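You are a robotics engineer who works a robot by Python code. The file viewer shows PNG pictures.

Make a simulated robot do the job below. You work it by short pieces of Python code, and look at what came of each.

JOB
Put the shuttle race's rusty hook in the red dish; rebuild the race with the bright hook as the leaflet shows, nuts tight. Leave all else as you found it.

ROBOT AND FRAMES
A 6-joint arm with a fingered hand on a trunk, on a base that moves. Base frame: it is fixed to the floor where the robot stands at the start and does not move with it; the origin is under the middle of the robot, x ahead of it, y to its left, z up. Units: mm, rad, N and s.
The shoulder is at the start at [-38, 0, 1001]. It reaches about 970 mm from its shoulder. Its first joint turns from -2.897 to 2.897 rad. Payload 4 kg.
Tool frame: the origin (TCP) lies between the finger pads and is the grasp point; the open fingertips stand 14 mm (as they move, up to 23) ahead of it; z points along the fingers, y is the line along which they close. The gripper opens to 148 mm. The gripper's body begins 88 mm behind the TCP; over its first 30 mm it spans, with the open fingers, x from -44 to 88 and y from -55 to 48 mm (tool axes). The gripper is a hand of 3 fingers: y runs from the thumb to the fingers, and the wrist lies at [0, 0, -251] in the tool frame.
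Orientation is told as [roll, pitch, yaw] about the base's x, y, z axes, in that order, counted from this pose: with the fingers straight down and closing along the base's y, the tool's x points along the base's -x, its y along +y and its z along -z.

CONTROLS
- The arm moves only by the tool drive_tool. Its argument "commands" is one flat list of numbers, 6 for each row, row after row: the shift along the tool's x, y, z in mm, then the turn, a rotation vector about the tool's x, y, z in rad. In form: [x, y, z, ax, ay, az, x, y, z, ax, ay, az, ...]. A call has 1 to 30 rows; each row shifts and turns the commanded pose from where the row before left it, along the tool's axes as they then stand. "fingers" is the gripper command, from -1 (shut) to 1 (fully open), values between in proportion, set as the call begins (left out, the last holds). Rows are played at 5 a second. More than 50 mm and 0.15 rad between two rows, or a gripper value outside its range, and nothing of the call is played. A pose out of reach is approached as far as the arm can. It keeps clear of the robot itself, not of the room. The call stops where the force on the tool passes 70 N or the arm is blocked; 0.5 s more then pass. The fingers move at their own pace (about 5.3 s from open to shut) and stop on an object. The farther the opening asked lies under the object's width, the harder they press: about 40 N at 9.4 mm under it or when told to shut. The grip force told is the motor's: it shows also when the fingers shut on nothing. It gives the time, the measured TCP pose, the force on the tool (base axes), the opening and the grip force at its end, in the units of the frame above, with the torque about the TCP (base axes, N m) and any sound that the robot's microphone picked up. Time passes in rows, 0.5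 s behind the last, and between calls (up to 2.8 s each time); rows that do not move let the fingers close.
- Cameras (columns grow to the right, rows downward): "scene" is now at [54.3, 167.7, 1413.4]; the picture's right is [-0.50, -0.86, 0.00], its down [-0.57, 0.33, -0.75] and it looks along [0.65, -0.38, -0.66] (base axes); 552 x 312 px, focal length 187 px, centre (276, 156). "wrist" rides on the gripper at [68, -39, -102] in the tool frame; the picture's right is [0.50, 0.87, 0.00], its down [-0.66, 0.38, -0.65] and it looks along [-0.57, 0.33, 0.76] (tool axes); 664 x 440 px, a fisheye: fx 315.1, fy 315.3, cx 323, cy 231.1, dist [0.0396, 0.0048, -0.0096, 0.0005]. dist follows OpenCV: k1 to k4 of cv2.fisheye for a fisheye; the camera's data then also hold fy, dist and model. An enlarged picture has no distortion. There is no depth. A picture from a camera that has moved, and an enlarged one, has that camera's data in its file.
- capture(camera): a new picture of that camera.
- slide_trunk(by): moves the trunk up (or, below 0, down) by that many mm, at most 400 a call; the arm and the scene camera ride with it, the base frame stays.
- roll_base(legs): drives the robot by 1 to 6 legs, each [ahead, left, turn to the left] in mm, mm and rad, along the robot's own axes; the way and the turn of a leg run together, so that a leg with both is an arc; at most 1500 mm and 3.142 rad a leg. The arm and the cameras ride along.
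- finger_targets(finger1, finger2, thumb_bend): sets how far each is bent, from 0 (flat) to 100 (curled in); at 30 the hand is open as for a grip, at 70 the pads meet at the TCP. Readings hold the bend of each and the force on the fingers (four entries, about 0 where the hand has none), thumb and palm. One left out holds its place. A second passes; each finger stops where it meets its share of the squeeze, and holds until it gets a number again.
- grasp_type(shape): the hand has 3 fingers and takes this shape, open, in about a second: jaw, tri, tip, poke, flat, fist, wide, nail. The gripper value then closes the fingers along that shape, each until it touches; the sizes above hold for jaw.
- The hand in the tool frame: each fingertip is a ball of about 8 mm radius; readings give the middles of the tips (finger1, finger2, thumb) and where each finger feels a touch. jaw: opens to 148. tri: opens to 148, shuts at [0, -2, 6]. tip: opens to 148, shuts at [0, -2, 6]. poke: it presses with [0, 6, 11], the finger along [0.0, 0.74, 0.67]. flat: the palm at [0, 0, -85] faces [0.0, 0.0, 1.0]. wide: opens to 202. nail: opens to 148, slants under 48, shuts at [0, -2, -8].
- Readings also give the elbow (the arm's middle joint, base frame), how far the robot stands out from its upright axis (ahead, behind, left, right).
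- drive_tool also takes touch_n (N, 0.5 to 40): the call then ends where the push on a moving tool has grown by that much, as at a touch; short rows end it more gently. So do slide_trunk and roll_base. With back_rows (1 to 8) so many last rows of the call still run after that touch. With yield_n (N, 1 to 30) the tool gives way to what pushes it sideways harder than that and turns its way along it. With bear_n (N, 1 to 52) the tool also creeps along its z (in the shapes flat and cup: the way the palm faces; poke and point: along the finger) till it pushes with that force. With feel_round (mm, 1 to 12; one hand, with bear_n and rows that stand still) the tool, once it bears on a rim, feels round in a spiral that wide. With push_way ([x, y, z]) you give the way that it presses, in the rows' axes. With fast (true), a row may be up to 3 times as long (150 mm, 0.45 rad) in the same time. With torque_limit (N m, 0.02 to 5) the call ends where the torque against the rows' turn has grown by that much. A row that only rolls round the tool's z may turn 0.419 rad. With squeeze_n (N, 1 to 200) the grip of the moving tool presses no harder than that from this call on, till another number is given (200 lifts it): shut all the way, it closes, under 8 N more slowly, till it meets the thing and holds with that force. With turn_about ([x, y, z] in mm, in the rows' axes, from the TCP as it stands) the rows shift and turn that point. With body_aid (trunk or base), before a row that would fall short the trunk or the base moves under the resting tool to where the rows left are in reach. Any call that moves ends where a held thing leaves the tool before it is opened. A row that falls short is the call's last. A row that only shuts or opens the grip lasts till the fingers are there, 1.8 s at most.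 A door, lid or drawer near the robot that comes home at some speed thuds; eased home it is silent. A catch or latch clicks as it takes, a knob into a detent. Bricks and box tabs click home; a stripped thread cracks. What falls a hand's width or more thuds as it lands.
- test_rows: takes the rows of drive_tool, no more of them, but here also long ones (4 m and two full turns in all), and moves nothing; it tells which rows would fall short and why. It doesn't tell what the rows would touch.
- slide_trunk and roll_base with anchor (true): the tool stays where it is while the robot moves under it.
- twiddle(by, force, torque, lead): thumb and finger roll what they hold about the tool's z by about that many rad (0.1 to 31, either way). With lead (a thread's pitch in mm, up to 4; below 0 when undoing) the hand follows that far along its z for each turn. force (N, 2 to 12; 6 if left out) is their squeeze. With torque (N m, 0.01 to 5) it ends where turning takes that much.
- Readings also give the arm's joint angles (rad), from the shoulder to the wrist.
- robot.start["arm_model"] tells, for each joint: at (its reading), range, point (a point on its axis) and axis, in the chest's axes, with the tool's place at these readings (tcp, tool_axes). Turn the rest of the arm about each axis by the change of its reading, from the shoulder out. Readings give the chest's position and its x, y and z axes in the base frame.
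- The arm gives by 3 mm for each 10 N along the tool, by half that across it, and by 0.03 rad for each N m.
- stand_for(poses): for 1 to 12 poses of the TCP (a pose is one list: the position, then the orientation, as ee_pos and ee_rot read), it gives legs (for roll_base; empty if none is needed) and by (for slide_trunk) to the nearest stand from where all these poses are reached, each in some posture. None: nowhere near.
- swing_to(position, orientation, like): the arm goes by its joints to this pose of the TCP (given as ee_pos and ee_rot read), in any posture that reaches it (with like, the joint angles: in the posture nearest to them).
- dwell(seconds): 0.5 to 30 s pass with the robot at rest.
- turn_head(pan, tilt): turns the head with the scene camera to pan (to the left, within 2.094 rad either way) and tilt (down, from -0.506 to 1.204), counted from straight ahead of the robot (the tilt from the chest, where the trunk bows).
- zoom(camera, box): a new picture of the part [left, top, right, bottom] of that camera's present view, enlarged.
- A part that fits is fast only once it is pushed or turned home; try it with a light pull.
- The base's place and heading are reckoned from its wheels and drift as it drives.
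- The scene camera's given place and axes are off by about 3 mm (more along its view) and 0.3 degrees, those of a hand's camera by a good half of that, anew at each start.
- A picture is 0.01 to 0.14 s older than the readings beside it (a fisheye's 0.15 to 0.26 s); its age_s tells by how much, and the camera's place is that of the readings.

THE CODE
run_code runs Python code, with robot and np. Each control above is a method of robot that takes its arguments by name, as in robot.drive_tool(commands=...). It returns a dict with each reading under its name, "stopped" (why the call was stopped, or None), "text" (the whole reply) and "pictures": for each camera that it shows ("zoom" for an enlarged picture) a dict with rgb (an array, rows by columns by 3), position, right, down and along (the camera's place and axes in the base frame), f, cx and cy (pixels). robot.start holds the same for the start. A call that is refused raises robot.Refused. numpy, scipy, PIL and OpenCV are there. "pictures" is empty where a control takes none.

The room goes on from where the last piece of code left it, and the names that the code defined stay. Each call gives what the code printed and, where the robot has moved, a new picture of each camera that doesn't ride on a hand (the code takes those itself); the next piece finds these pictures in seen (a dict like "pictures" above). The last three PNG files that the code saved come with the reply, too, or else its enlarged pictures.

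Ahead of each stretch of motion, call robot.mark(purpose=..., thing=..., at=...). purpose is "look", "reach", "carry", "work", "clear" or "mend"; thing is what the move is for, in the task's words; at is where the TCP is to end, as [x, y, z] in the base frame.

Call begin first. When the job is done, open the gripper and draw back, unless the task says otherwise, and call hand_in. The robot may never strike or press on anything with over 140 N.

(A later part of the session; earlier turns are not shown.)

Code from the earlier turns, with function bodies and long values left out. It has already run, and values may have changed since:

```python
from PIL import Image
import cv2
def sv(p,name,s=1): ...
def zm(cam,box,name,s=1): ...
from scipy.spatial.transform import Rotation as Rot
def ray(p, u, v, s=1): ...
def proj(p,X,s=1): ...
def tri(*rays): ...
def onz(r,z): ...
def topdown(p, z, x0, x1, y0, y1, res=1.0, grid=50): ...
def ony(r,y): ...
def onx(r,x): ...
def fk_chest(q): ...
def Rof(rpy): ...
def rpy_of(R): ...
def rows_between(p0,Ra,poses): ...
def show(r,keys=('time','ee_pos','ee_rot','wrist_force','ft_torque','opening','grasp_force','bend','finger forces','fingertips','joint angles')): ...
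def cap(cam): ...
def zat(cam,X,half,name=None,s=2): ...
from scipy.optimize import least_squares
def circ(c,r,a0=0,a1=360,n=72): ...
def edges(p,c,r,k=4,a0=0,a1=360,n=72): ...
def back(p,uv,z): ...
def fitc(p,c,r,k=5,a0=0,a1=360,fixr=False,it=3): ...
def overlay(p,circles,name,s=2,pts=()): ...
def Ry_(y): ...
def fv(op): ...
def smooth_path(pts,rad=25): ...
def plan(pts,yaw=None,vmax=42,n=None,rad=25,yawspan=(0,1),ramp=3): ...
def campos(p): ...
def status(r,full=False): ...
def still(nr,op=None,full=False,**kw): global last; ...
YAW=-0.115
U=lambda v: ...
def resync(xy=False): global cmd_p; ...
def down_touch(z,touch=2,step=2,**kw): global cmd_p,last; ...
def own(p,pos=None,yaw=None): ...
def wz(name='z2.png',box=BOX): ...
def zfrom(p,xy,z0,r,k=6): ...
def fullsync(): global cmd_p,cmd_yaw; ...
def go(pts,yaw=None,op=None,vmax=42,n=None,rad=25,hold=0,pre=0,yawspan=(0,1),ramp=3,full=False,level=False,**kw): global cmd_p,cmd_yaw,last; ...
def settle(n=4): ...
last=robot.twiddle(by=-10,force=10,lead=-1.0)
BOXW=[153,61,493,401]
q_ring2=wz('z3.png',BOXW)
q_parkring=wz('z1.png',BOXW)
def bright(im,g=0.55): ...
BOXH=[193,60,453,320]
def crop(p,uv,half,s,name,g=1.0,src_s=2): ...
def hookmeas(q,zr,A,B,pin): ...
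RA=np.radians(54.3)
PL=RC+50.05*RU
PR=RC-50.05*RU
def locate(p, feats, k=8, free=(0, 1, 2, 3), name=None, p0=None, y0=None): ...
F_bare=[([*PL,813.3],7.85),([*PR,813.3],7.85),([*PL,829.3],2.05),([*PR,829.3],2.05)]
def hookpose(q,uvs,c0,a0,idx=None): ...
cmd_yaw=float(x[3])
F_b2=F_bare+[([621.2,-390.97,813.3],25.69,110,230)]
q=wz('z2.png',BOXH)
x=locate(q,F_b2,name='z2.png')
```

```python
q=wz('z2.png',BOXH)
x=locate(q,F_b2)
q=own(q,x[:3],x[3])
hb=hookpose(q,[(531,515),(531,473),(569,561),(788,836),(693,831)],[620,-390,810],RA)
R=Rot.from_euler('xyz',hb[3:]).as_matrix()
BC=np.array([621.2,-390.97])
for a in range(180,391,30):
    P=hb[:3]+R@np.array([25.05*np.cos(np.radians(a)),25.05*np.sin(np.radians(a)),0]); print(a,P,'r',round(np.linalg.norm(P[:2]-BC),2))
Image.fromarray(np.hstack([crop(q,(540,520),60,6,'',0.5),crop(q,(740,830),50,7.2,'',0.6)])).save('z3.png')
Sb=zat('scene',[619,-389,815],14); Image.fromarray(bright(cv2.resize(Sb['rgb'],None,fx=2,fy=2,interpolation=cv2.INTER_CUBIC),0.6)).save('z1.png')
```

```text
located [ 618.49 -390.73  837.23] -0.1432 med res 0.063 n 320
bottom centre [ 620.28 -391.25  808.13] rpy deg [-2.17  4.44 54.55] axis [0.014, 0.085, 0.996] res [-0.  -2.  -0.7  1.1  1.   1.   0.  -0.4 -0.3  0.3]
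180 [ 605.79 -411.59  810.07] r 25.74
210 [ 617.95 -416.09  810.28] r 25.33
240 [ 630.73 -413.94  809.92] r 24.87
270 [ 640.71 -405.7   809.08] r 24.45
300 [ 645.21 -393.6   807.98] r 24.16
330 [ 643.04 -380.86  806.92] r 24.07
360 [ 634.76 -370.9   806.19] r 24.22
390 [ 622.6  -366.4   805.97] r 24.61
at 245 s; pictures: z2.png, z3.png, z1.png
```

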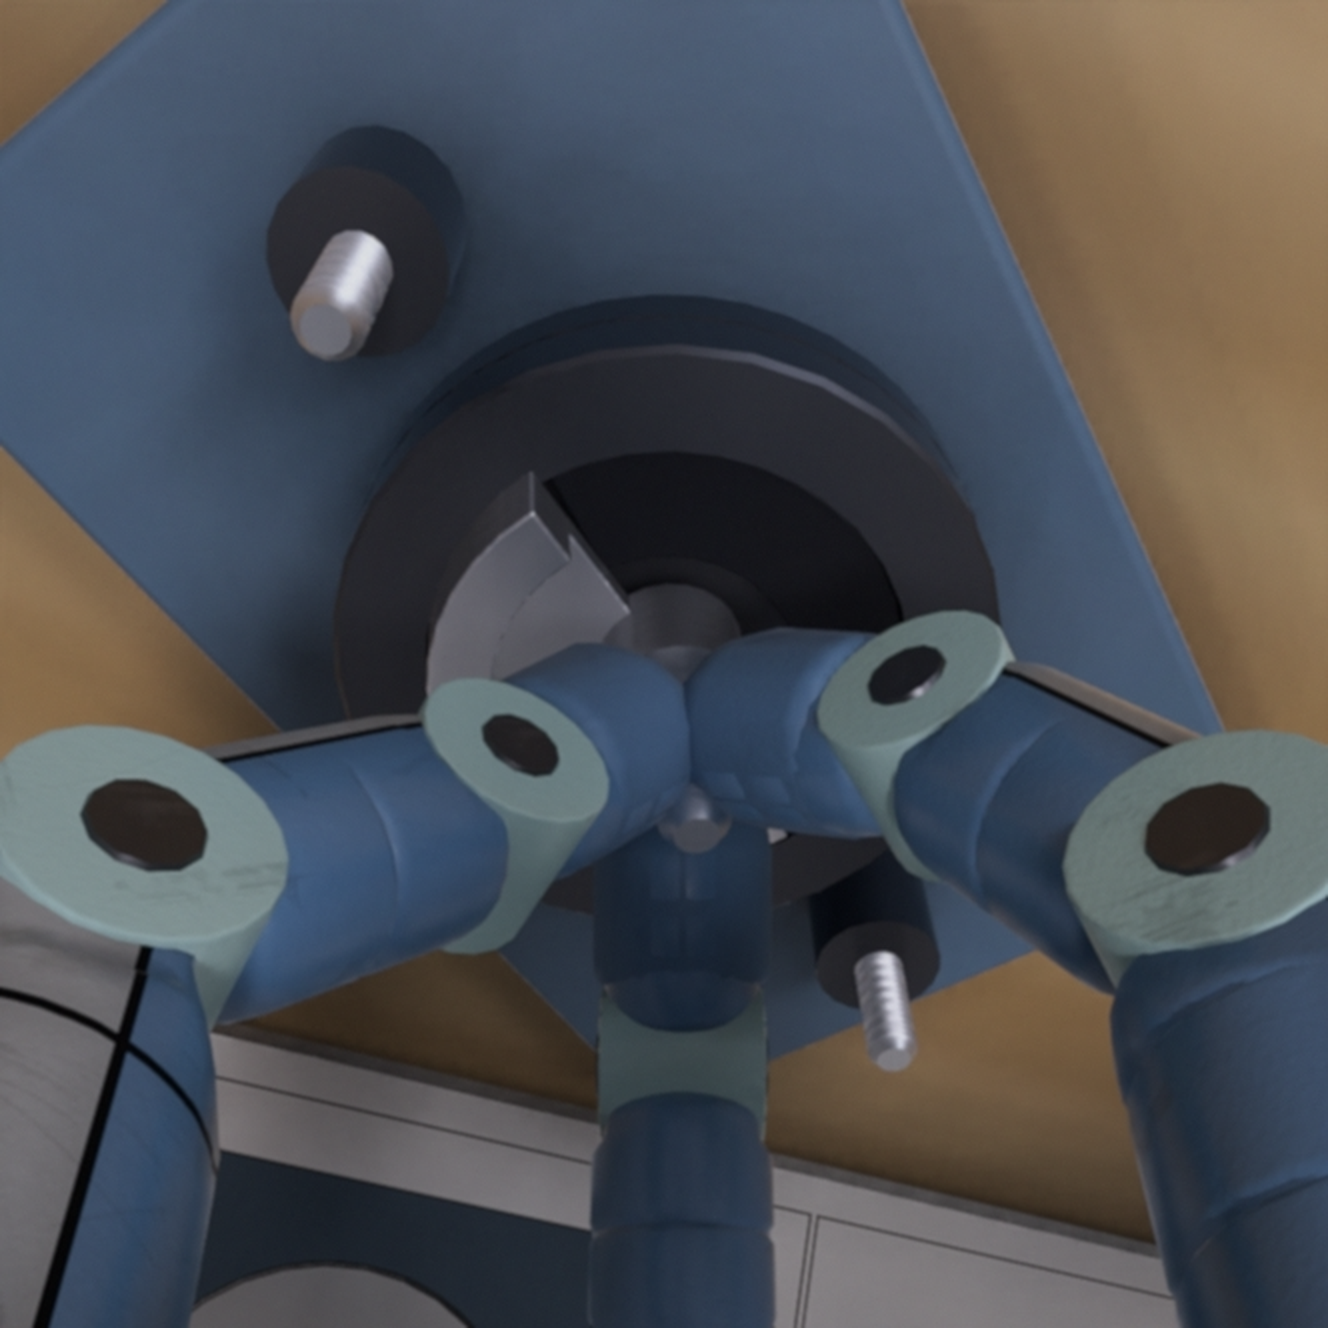

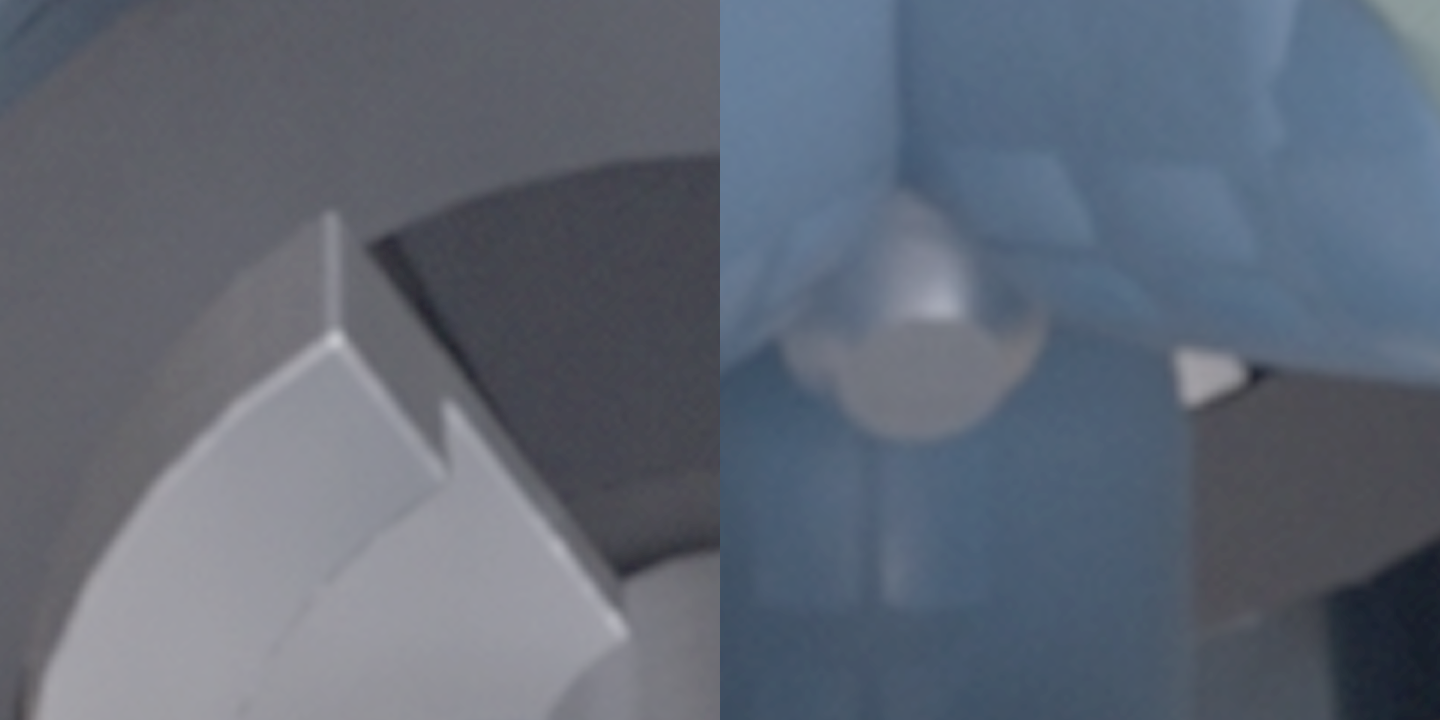

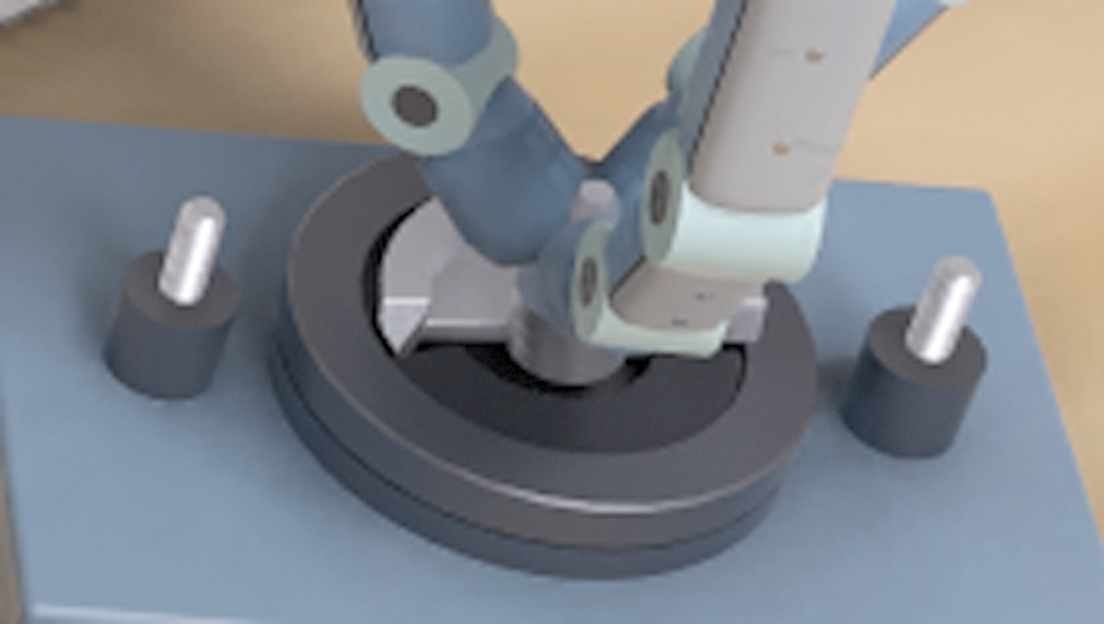

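```python
def scene_fix(p,guess=(2.3,-1.3)):
    # shift the head camera so that the posts land at their places in the race's frame
    q=dict(p); q['position']=p['position']+np.array([*guess,0])
    for k in (5,3,3):
        fs=[fitc(q,[*P,829.3],2.05,k=k,fixr=True,it=1)[0][:2]-P for P in (PL,PR)]
        q['position']=q['position']-np.r_[np.mean(fs,0),0]
    return q
Sq=dict(Sb); 
d=[onz(ray(Sb,*uv,2),829.3)[:2]-P for uv,P in [((204,206),PL),((960,265),PR)]]; print(d)
Sq['position']=Sb['position']-np.r_[np.mean(d,0),0]
for P in (PL,PR): print(fitc(Sq,[*P,813.3],7.85,k=4)[0][:2]-P)
print(fitc(Sq,[*BC,813.3],25.7,k=4))
WM=np.array([[-25.05,0,7.8],[-25.05,0,0],[-18.7,0,7.8],[25.05,0,7.8],[0,0,30.3]]); Wuv=np.array([(531,514),(531,472),(568,559),(788,835),(693,833)])
SM=np.array([[-25.05,0,0],[-25.05,0,7.8],[25.05,0,7.8],[18.7,0,7.8],[0,0,30.3]]); Suv=np.array([(760,342),(767,297),(383,299),(430,299),(597,190)])
def res(v):
    R=Rot.from_euler('xyz',v[3:]).as_matrix()
    return np.r_[(proj(q,WM@R.T+v[:3],2)-Wuv).ravel(),(proj(Sq,SM@R.T+v[:3],2)-Suv).ravel()]
s=least_squares(res,hb); v=s.x; R=Rot.from_euler('xyz',v[3:]).as_matrix(); print(v[:3],np.degrees(v[3:]),R[:,2],s.fun.round(1))
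for a in range(180,391,30):
    P=v[:3]+R@np.array([25.05*np.cos(np.radians(a)),25.05*np.sin(np.radians(a)),0]); print(a,P,'r',round(np.linalg.norm(P[:2]-BC),2))
print('grip point',v[:3]+R@[0,0,22])
```

```text
[array([-0.35,  1.47]), array([-3.19,  0.92])]
[1.14 0.52]
[-1.52 -0.21]
(array([ 620.8 , -390.96,  813.3 ]), 26.18, 0.07, 47)
[ 618.57 -392.13  810.65] [-2.08  6.14 53.64] [0.03 0.11 0.99] [-0.6 -4.1 -2.5 -3.9  1.7  0.8 -2.1 -0.4  2.8  5.5 -7.2 -4.1 -5.   2.9  4.2  1.   4.3  1.   0.2 -2. ]
180 [ 603.8  -412.19  813.33] r 27.44
210 [ 615.89 -416.89  813.42] r 26.45
240 [ 628.69 -414.95  812.77] r 25.12
270 [ 638.78 -406.9   811.55] r 23.73
300 [ 643.46 -394.89  810.09] r 22.6
330 [ 641.46 -382.14  808.78] r 22.1
360 [ 633.33 -372.08  807.97] r 22.45
390 [ 621.25 -367.38  807.88] r 23.59
grip point [ 619.32 -389.77  832.51]
at 245 s; pictures: none, as the robot has not moved
```

```python
cmd_p=x[:3].copy(); cmd_yaw=float(x[3])
robot.mark(purpose='carry',thing='bright hook',at=[620.7,-389.5,833])
go([cmd_p+[0.6,0.4,0.7],cmd_p+[2.1,1.4,0.7]],n=3,ramp=1,rad=0.3,hold=2)
q=wz('z2.png',BOXH)
x=locate(q,F_b2,name='z2.png')
Sb=zat('scene',[619,-389,815],14); Image.fromarray(bright(cv2.resize(Sb['rgb'],None,fx=2,fy=2,interpolation=cv2.INTER_CUBIC),0.6)).save('z1.png')
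```

```text
stopped: None | time: 246.2 | ee_pos: [620.6, -390.2, 838.0] | ee_rot: [0.004, 0.002, -0.147] | wrist_force: [-0.7, -2.5, 0.5] | ft_torque: [0.0, 0.0, 0.04] | opening: 3.0 | grasp_force: 18.4 | bend: [70.0, 70.0, 69.0] | finger forces: [18.4, 17.8, 0.1, 0.0, 14.5, 0.0] | fingertips: [[7.0, 4.1, 5.3], [-8.0, 5.9, 4.5], [-0.2, -7.5, 4.5]] | joint angles: [0.757, 0.623, 0.0, 1.375, 0.161, 1.007, -2.26]
   mean force : [-0.51, -0.97, -0.66]
   touch : [[3.0, 2.9, 4.6], [-4.2, 2.6, 5.5], [0.5, -2.5, 5.0]]
   joints allow a turn about the tool's z of : [5.236, -0.698]
cmd [ 620.59 -389.33  837.93] -0.143 ee-cmd [ 0.01 -0.87  0.07] cam-cmd [ 0.03 -0.23  0.01] camrot(mrad) [   3.27    4.18 -146.99]
located [ 620.82 -389.61  837.09] -0.1438 med res 0.069 n 318
at 246 s; pictures: scene, z2.png, z1.png
```

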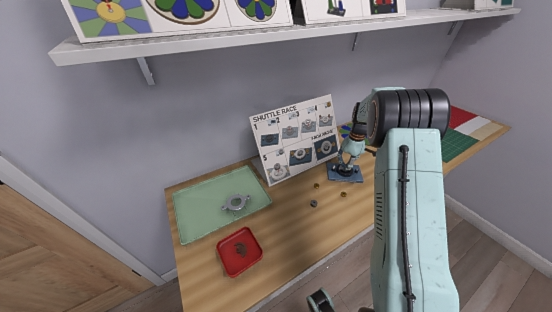

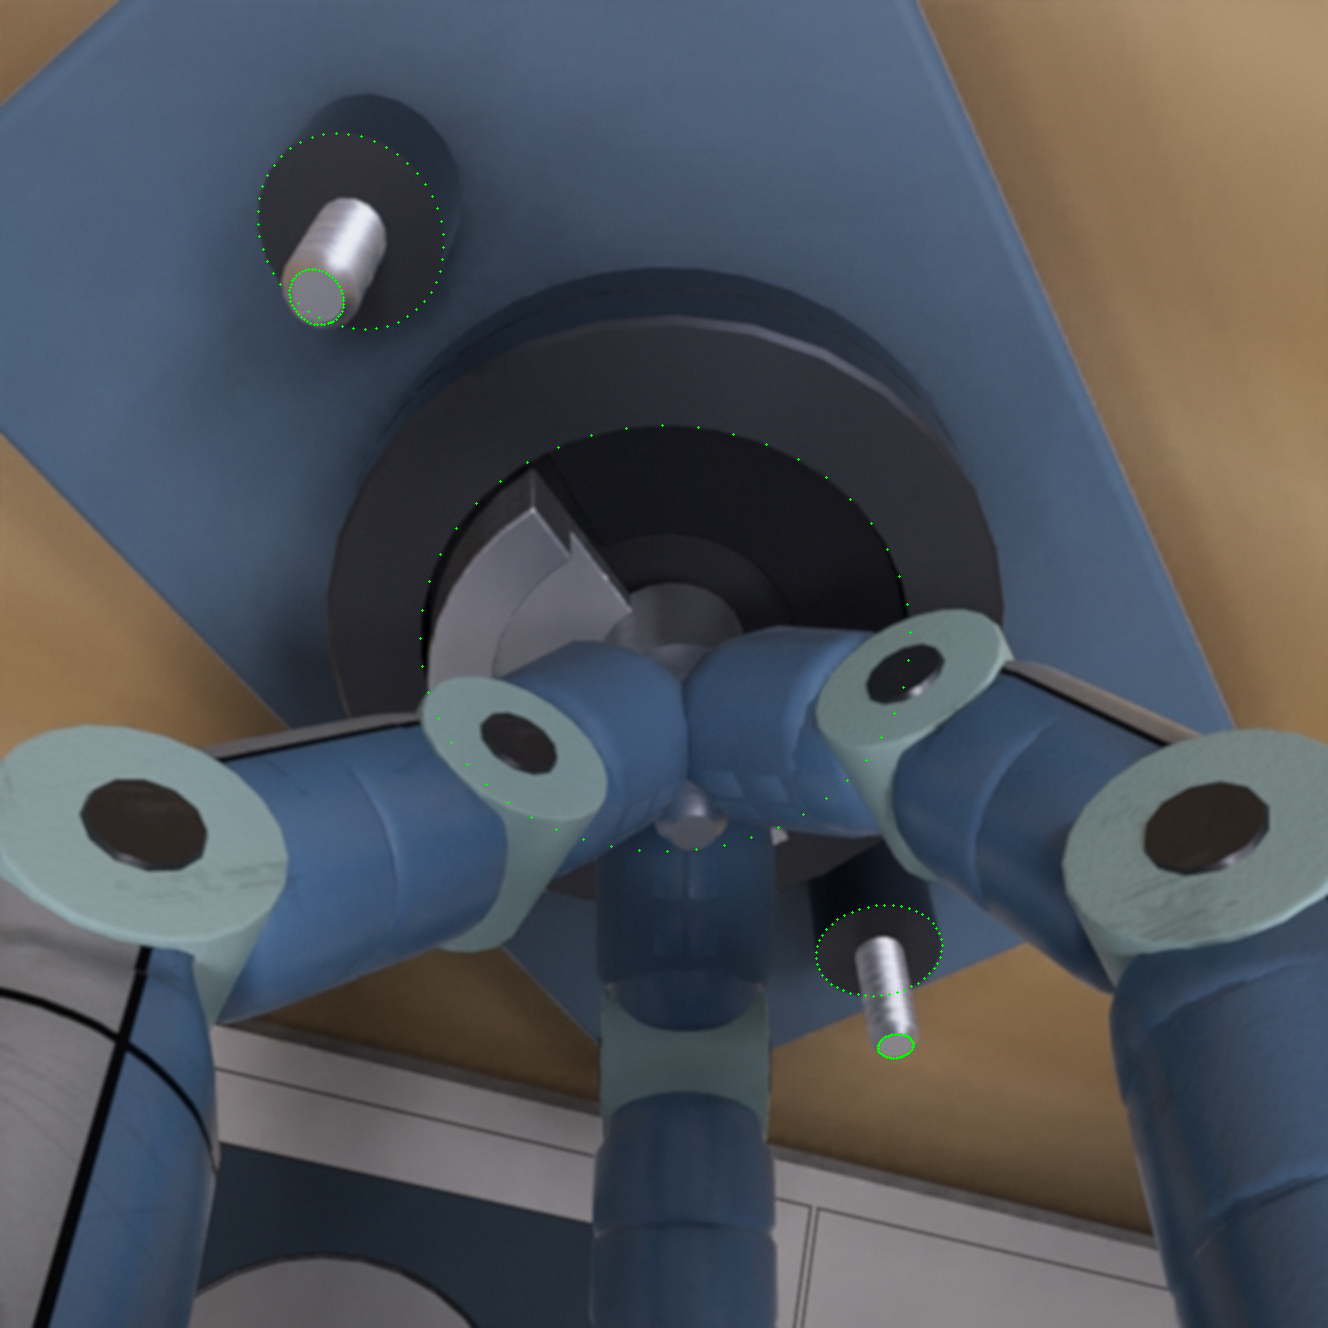

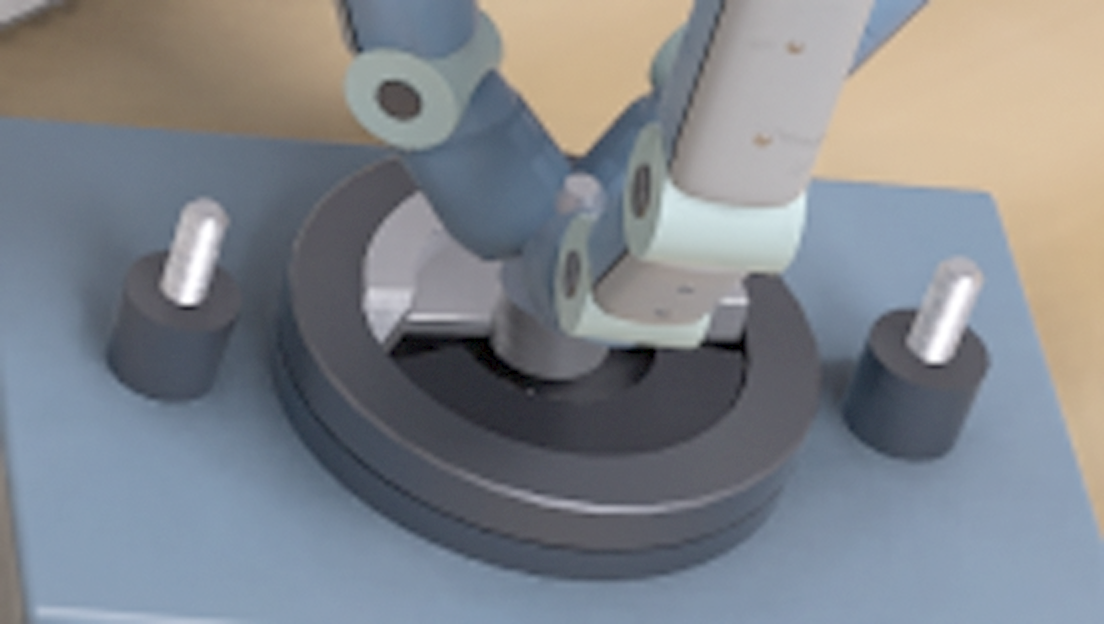

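```python
go([cmd_p+[-0.4,-0.6,-2.0],cmd_p+[-0.9,-1.3,-7.0]],vmax=1.1,ramp=1,rad=0.5,touch_n=3)
fullsync()
q=wz('z2.png',BOXH)
x=locate(q,F_b2,name='z2.png')
def sview(X=(619,-389,815),half=14,name='z1.png',g=0.7):
    p=zat('scene',X,half); Image.fromarray(bright(cv2.resize(p['rgb'],None,fx=2,fy=2,interpolation=cv2.INTER_CUBIC),g)).save(name); return p
Sb=sview()
```

```text
stopped: None | time: 248.2 | ee_pos: [619.4, -391.8, 831.6] | ee_rot: [0.004, 0.001, -0.147] | wrist_force: [0.5, -0.4, 2.2] | ft_torque: [-0.02, 0.0, 0.02] | opening: 2.7 | grasp_force: 17.8 | bend: [70.0, 70.0, 69.0] | finger forces: [18.0, 18.2, 0.0, 0.1, 13.9, 0.0] | fingertips: [[7.0, 4.1, 5.3], [-8.4, 5.1, 4.8], [-0.2, -7.5, 4.5]] | joint angles: [0.761, 0.632, 0.0, 1.381, 0.164, 0.995, -2.267]
   touch : [[3.1, 3.0, 5.2], [-4.5, 2.5, 5.3], [-0.6, -2.0, 4.6]]
   joints allow a turn about the tool's z of : [5.236, -0.698]
cmd [ 619.69 -390.63  830.93] -0.143 ee-cmd [-0.29 -1.17  0.67] cam-cmd [-0.23  0.49  1.68] camrot(mrad) [   3.05    1.52 -145.9 ]
sync [ 620.53 -391.27  832.11] -0.1484495501365004
located [ 619.74 -390.62  832.02] -0.1435 med res 0.056 n 312
at 248 s; pictures: scene, z2.png, z1.png
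```

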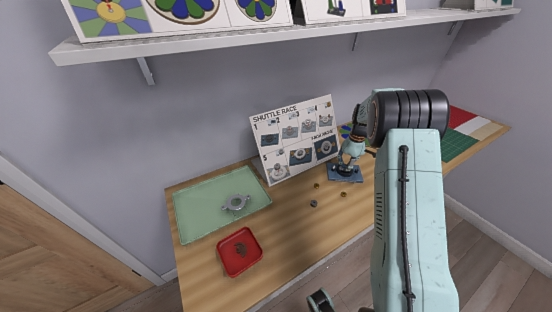

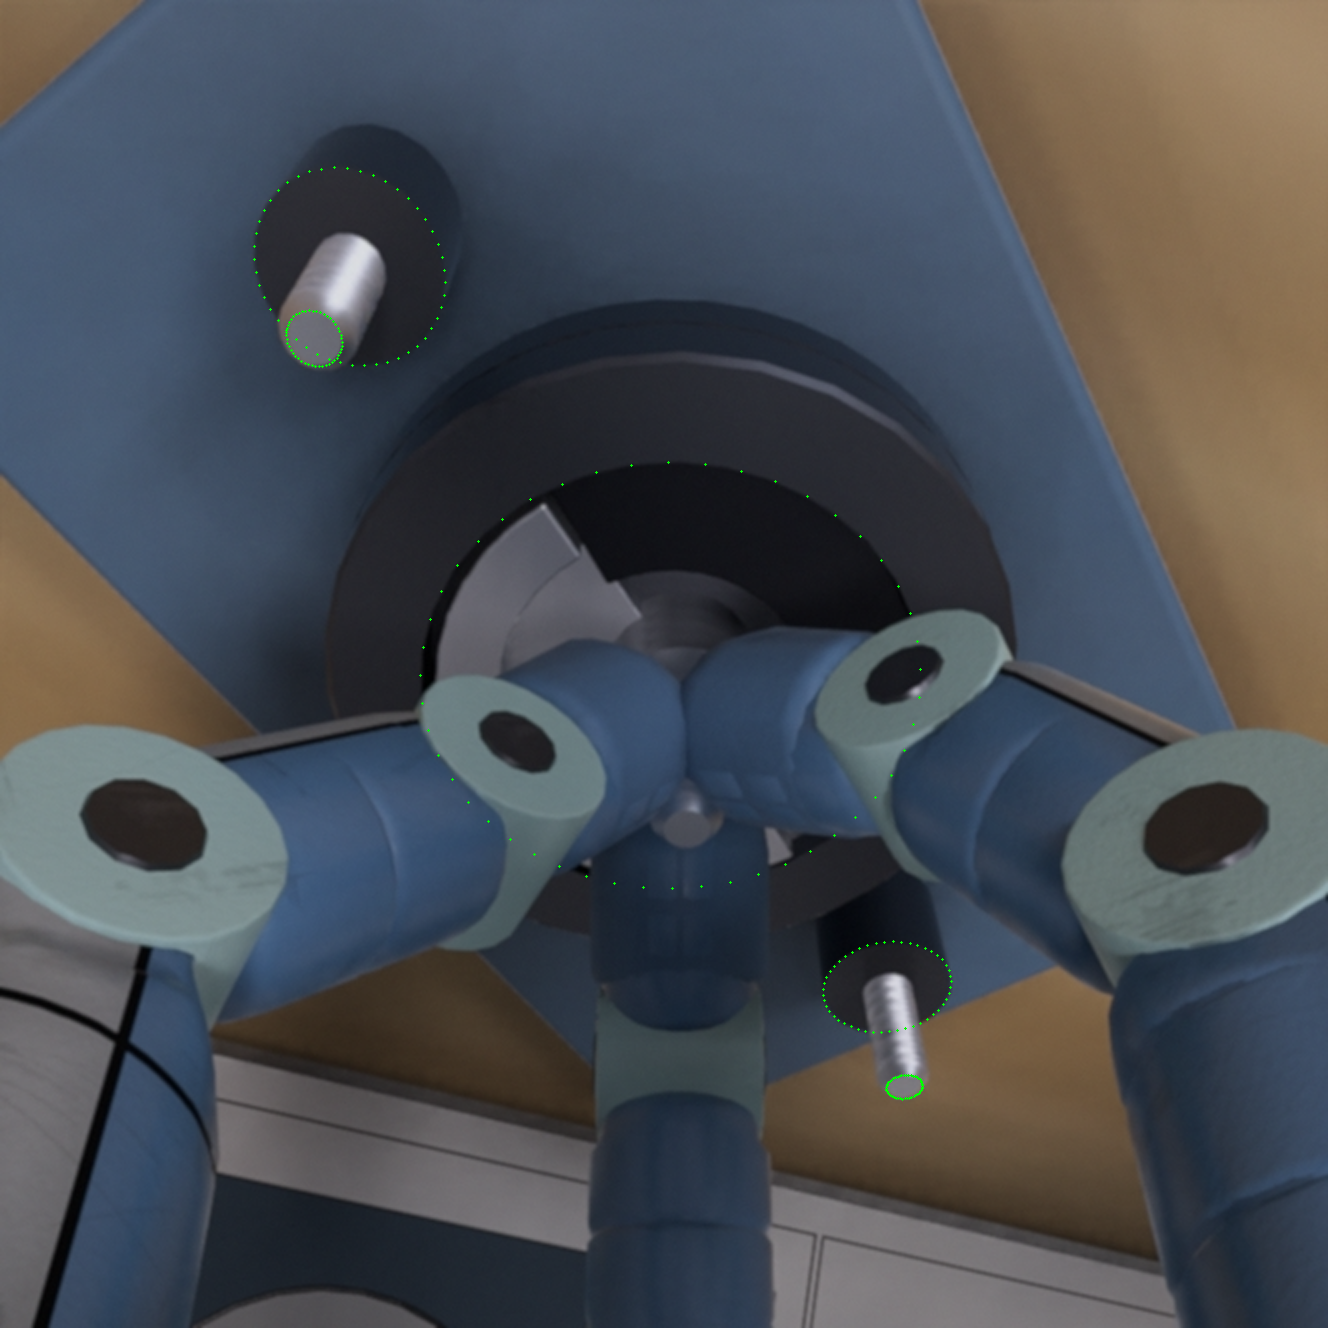

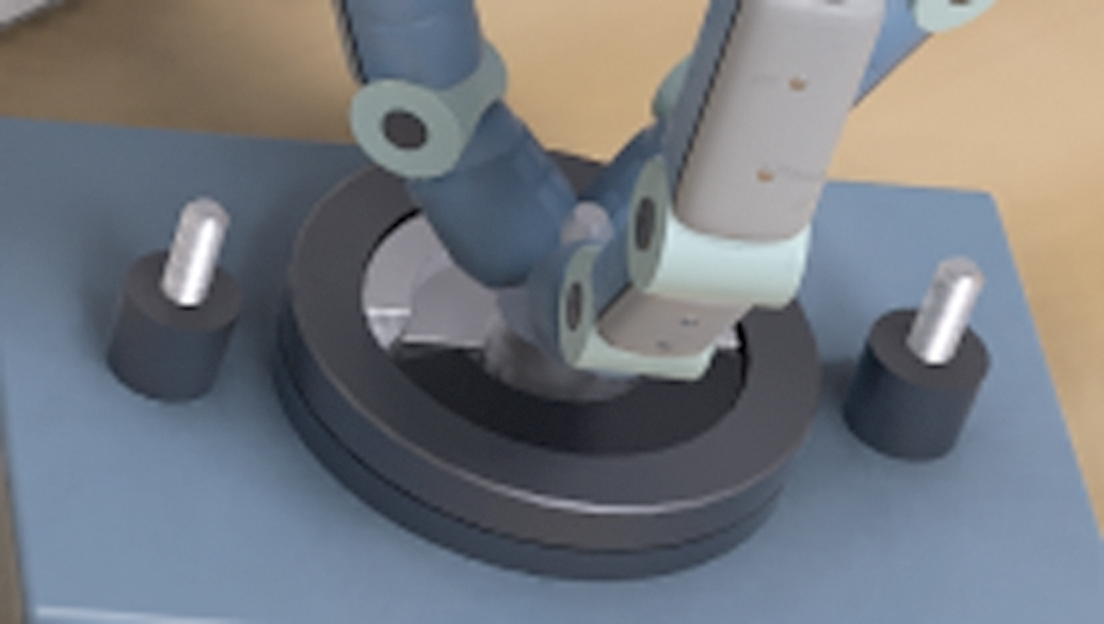

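```python
cmd_p=np.array([620.1,-390.9,831.0]); cmd_yaw=-0.147
robot.mark(purpose='clear',thing='bright hook',at=[620,-391,870])
still(3,op=22)
q_seat=wz('z2.png',BOXH)
robot.mark(purpose='reach',thing='race ring',at=[712,92,801.5])
go([[cmd_p[0],cmd_p[1],880],[635,-110,880],[712,92,862],[712,92,822]],yaw=0.51,rad=40,op=82,yawspan=(0.1,0.9),hold=1)
S_seat=sview()
```

```text
stopped: None | time: 249.7 | ee_pos: [619.2, -390.6, 832.0] | ee_rot: [0.004, 0.002, -0.147] | wrist_force: [0.6, 0.1, -0.1] | ft_torque: [0.0, -0.01, 0.0] | opening: 24.5 | grasp_force: 0.1 | bend: [64.0, 64.0, 63.0] | finger forces: [0.0, 0.1, 0.1, 0.0, 0.1, 0.0] | fingertips: [[17.2, 10.0, 5.8], [-17.0, 9.9, 5.9], [0.0, -19.0, 5.4]] | joint angles: [0.759, 0.632, 0.0, 1.381, 0.164, 0.995, -2.265]
   mean force : [-0.15, -0.34, 0.86]
   joints allow a turn about the tool's z of : [5.236, -0.698]
cmd [ 620.1 -390.9  831. ] -0.147 ee-cmd [-0.9  0.3  1. ] cam-cmd [-0.25  0.27 -0.27] camrot(mrad) [   2.76   -0.28 -146.25]
stopped: None | time: 253.5 | ee_pos: [712.0, 92.5, 823.8] | ee_rot: [-0.004, -0.004, 0.507] | wrist_force: [-0.3, -0.6, 0.4] | ft_torque: [0.0, 0.01, -0.01] | opening: 80.8 | grasp_force: 0.2 | bend: [48.0, 48.0, 48.0] | finger forces: [0.1, 0.0, 0.1, 0.0, 0.2, 0.0] | fingertips: [[42.3, 24.6, 6.1], [-41.3, 23.2, 5.8], [-0.6, -48.5, 4.7]] | joint angles: [-0.164, 0.461, 0.0, 1.637, -0.044, 0.845, -1.892]
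   joints allow a turn about the tool's z of : [4.887, -1.047]
cmd [712.  92. 822.] 0.51 ee-cmd [0.  0.5 1.8] cam-cmd [1.2  0.7  2.57] camrot(mrad) [ -2.64  -3.92 508.02]
at 254 s; pictures: scene, z2.png, z1.png
```

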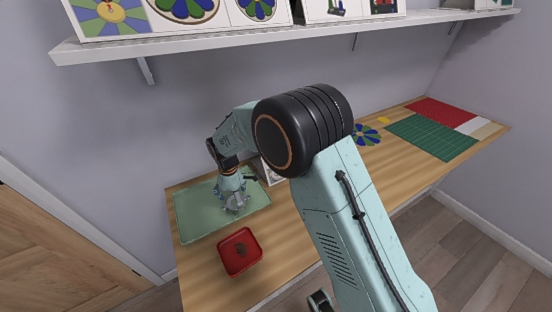

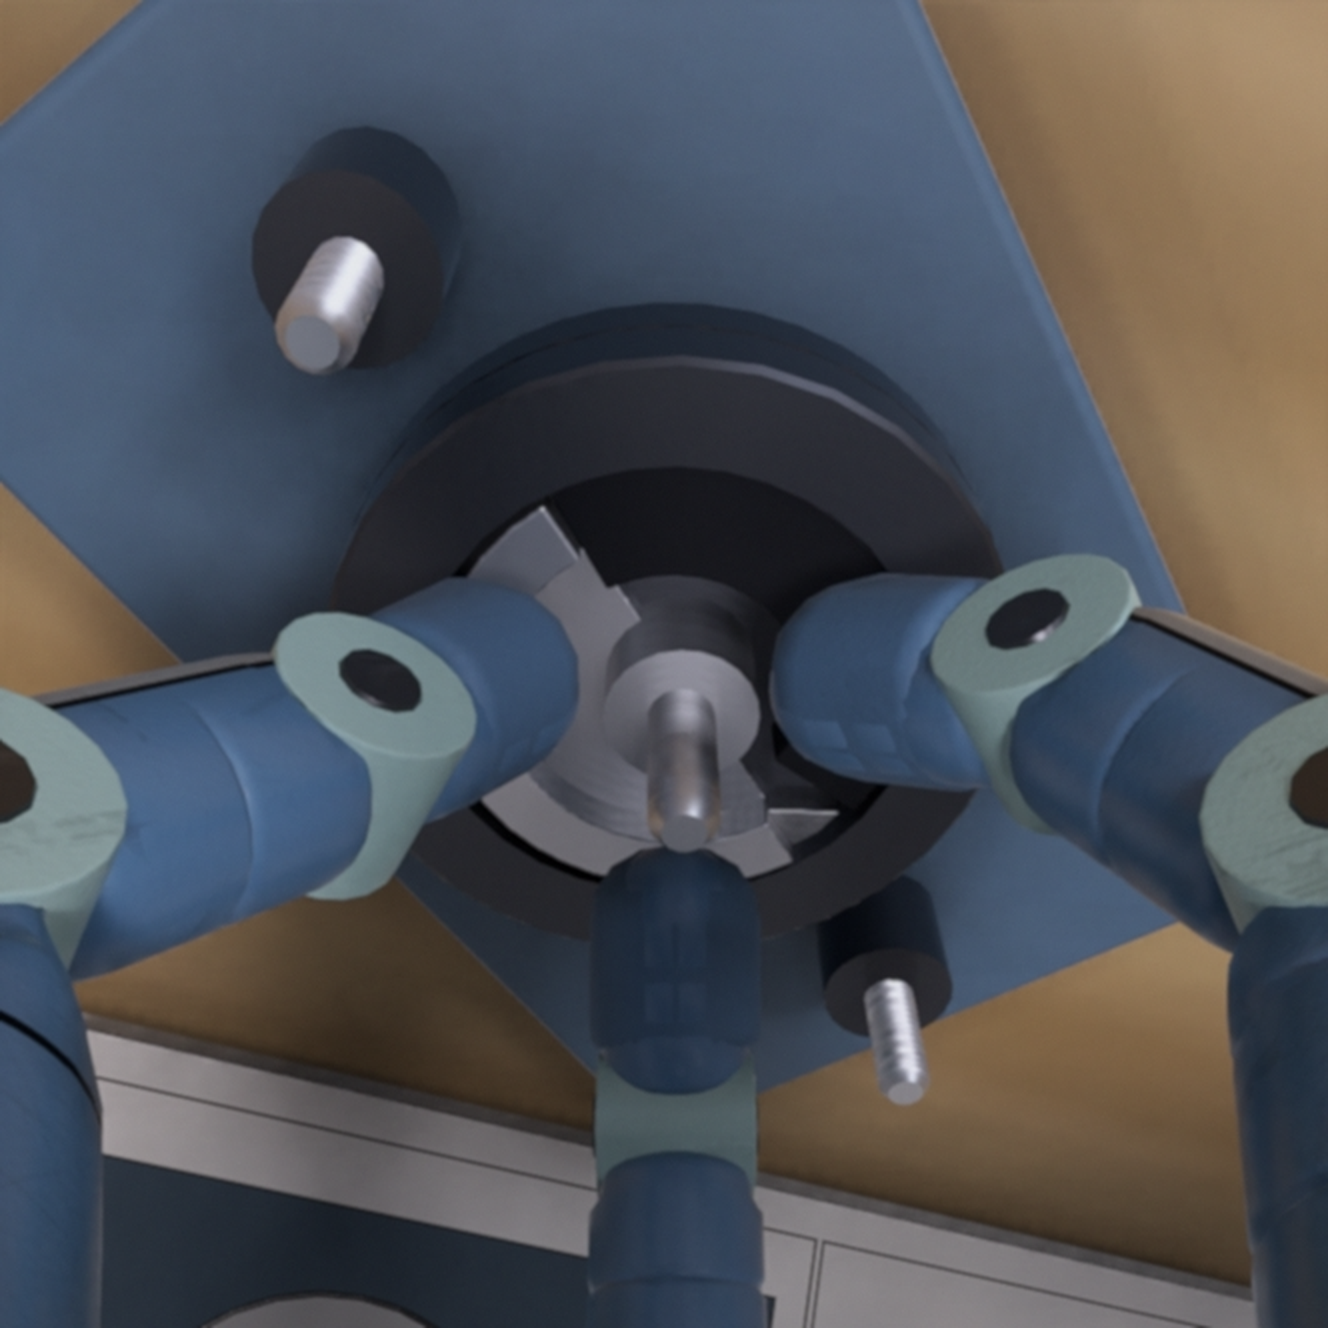

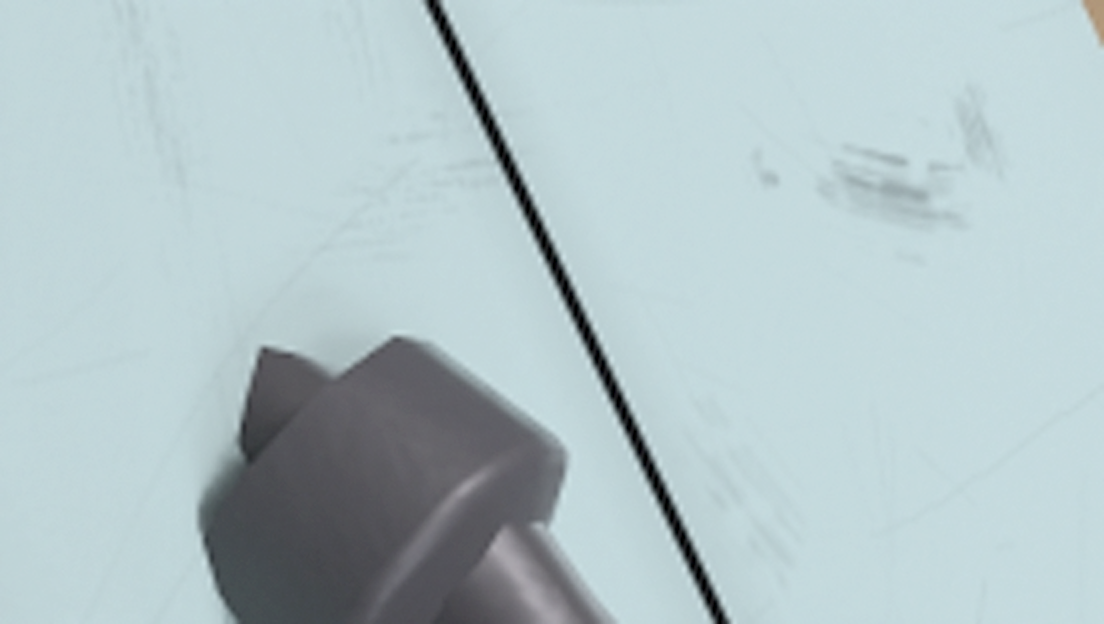

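```python
resync()
q=wz('z2.png',BOXW)
def ringmeas(q,c,z,ang,name='z2.png',k=12):
    f=fitc(q,[*c,z],20.7,k=k); u=np.array([np.cos(ang),np.sin(ang),0])
    a=fitc(q,f[0]+50.05*u,3.6,k=5); b=fitc(q,f[0]-50.05*u,3.6,k=7)
    d=a[0]-b[0]; print(f,a,b,'dist',round(np.linalg.norm(d),2),'ang',round(np.degrees(np.arctan2(d[1],d[0])),2),'mid',(a[0]+b[0])/2)
    if name: overlay(q,[f[:2],a[:2],b[:2]],name)
    return f,a,b
m=ringmeas(q,[712,92],798.7,np.radians(90))
m0=ringmeas(own(q_parkring,[713,92.3,801.45],0.51),[713,92.3],798.7,np.radians(90),None)
m1=ringmeas(own(q_ring2,[0,0,0],YAW),[0,0],-2.7,RA,None)
```

```text
(array([710.91,  92.1 , 798.7 ]), 20.67, 0.05, 68) (array([711.16, 142.19, 798.7 ]), 3.49, 0.04, 72) (array([710.64,  42.02, 798.7 ]), 3.51, 0.02, 72) dist 100.18 ang 89.71 mid [710.9  92.1 798.7]
(array([713.64,  93.4 , 798.7 ]), 20.96, 0.05, 69) (array([713.86, 144.  , 798.7 ]), 3.55, 0.04, 72) (array([713.47,  42.6 , 798.7 ]), 3.59, 0.02, 72) dist 101.4 ang 89.78 mid [713.66  93.3  798.7 ]
(array([ 0.41,  0.33, -2.7 ]), 20.87, 0.05, 72) (array([30.12, 41.65, -2.7 ]), 3.52, 0.03, 72) (array([-29.09, -40.79,  -2.7 ]), 3.56, 0.02, 61) dist 101.5 ang 54.31 mid [ 0.51  0.43 -2.7 ]
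at 254 s; pictures: z2.png
```

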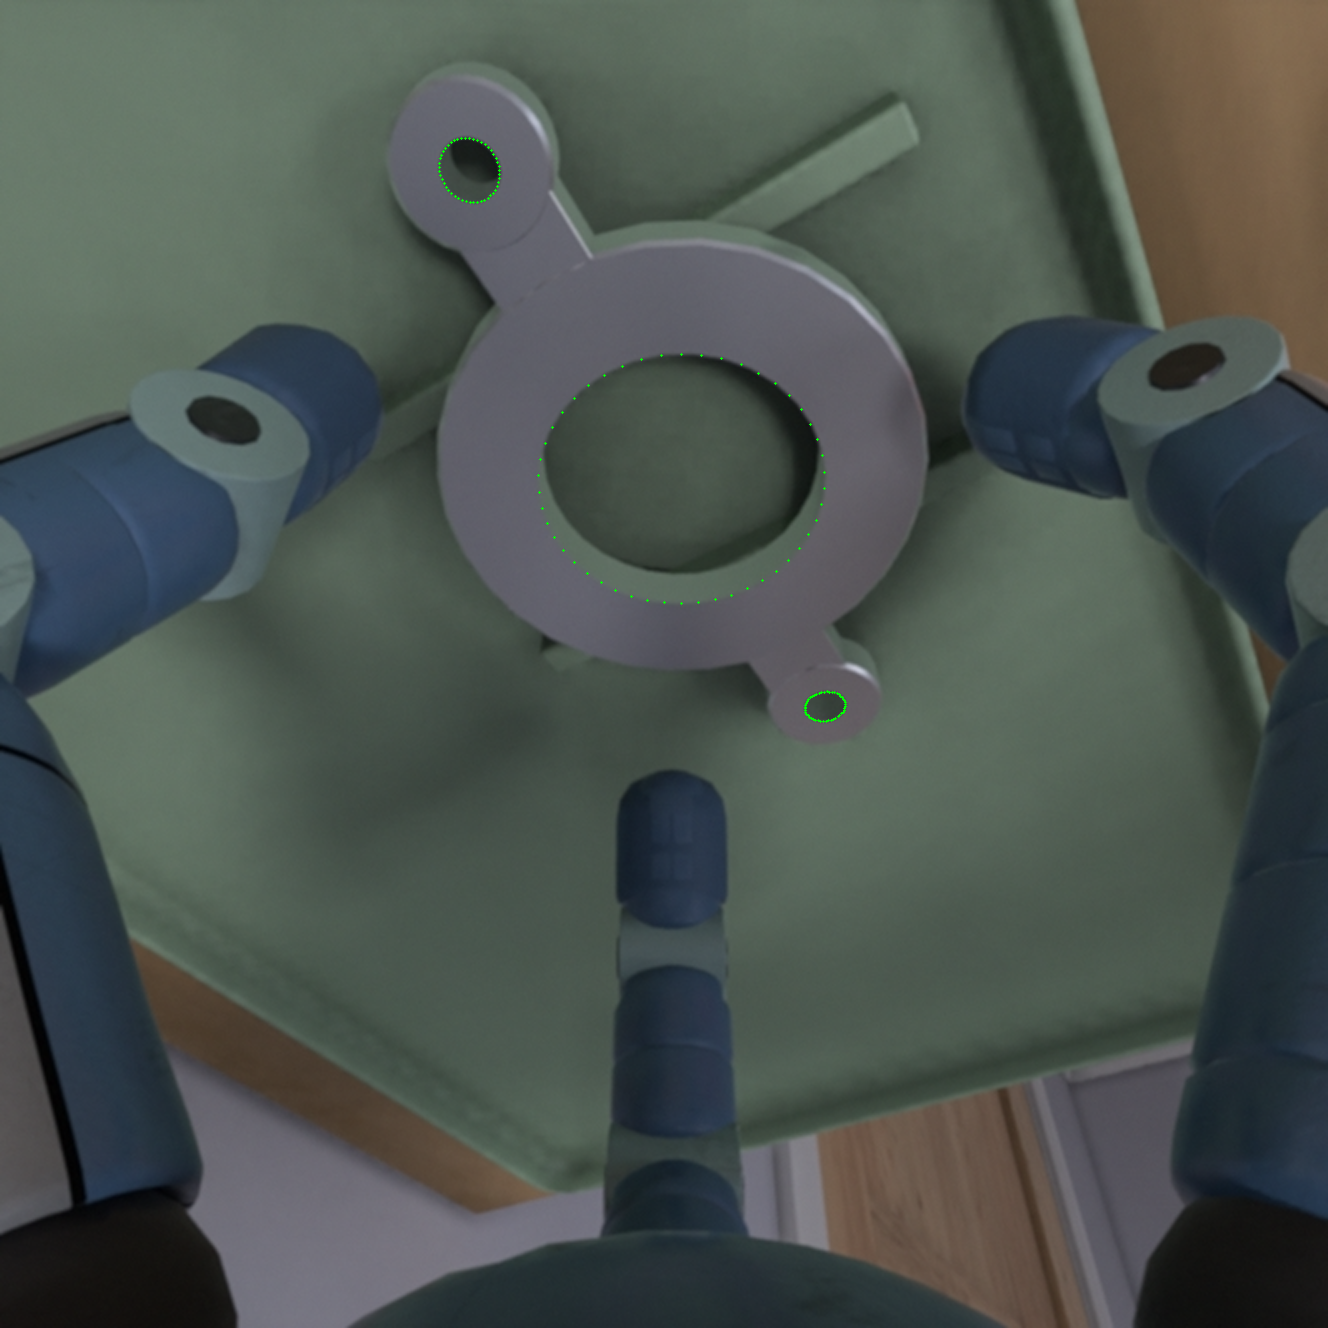

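```python
go([[711.0,92.1,800.7]],n=5)
still(5,op=0,squeeze_n=14)
q=wz('z1.png',BOXW); m=ringmeas(q,cmd_p[:2],798.7,np.radians(90),'z1.png')
assert 60<last['opening']<70
robot.mark(purpose='carry',thing='race ring',at=[621.1,-391,823.5])
go([[711,92.1,865],[635,-110,886],[620.6,-391.5,888],[620.6,-391.5,851]],yaw=-0.112,rad=40,yawspan=(0.1,0.9),hold=1)
```

```text
stopped: None | time: 255.0 | ee_pos: [711.0, 92.4, 800.7] | ee_rot: [-0.004, -0.004, 0.507] | wrist_force: [-0.9, -0.1, 0.5] | ft_torque: [-0.04, 0.0, 0.01] | opening: 80.8 | grasp_force: 0.1 | bend: [48.0, 48.0, 48.0] | finger forces: [0.1, 0.0, 0.1, 0.1, 0.0, 0.0] | fingertips: [[42.3, 24.6, 6.1], [-41.3, 23.2, 5.8], [-0.6, -48.5, 4.7]] | joint angles: [-0.162, 0.499, 0.0, 1.651, -0.044, 0.794, -1.89]
   joints allow a turn about the tool's z of : [4.887, -1.047]
cmd [711.   92.1 800.7] 0.51 ee-cmd [0.  0.3 0. ] cam-cmd [ 0.92  0.29 -0.69] camrot(mrad) [ -1.27  -4.02 506.87]
stopped: None | time: 256.9 | ee_pos: [710.6, 92.6, 800.9] | ee_rot: [-0.004, -0.006, 0.507] | wrist_force: [0.1, 0.1, 0.3] | ft_torque: [-0.02, -0.02, 0.05] | opening: 65.3 | grasp_force: 14.2 | bend: [52.0, 53.0, 52.0] | finger forces: [12.3, 11.9, 0.0, 0.0, 12.0, 0.1] | fingertips: [[35.8, 20.5, 5.9], [-33.5, 20.4, 5.9], [0.1, -39.7, 6.5]] | joint angles: [-0.162, 0.497, 0.0, 1.653, -0.045, 0.792, -1.89]
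   mean force : [0.09, 0.26, 0.11]
   touch : [[30.8, 17.7, 6.1], [-29.4, 17.7, 5.4], [0.6, -35.3, 4.8]]
   joints allow a turn about the tool's z of : [4.887, -1.047]
cmd [711.   92.1 800.7] 0.51 ee-cmd [-0.4  0.5  0.2] cam-cmd [ 0.49  0.49 -0.45] camrot(mrad) [ -1.56  -4.58 506.82]
(array([711.2 ,  93.42, 798.7 ]), 20.99, 0.06, 70) (array([711.63, 144.18, 798.7 ]), 3.55, 0.03, 72) (array([710.85,  42.51, 798.7 ]), 3.59, 0.02, 72) dist 101.67 ang 89.56 mid [711.24  93.35 798.7 ]
stopped: None | time: 260.7 | ee_pos: [622.2, -391.0, 849.4] | ee_rot: [0.002, -0.003, -0.111] | wrist_force: [-0.7, -0.5, -0.8] | ft_torque: [0.0, 0.02, -0.03] | opening: 65.7 | grasp_force: 14.0 | bend: [52.0, 53.0, 52.0] | finger forces: [12.6, 11.7, 0.0, 0.0, 11.8, 0.1] | fingertips: [[35.8, 20.5, 5.9], [-33.5, 20.4, 5.9], [0.3, -39.6, 5.3]] | joint angles: [0.763, 0.609, 0.0, 1.365, 0.162, 1.028, -2.297]
   touch : [[31.4, 17.5, 6.3], [-29.6, 17.7, 5.7], [0.9, -33.4, 5.0]]
   joints allow a turn about the tool's z of : [5.236, -0.698]
cmd [ 620.6 -391.5  851. ] -0.112 ee-cmd [ 1.6  0.5 -1.6] cam-cmd [ 0.74  0.95 -0.71] camrot(mrad) [   2.33   -2.86 -111.03]
at 261 s; pictures: scene, z1.png
```

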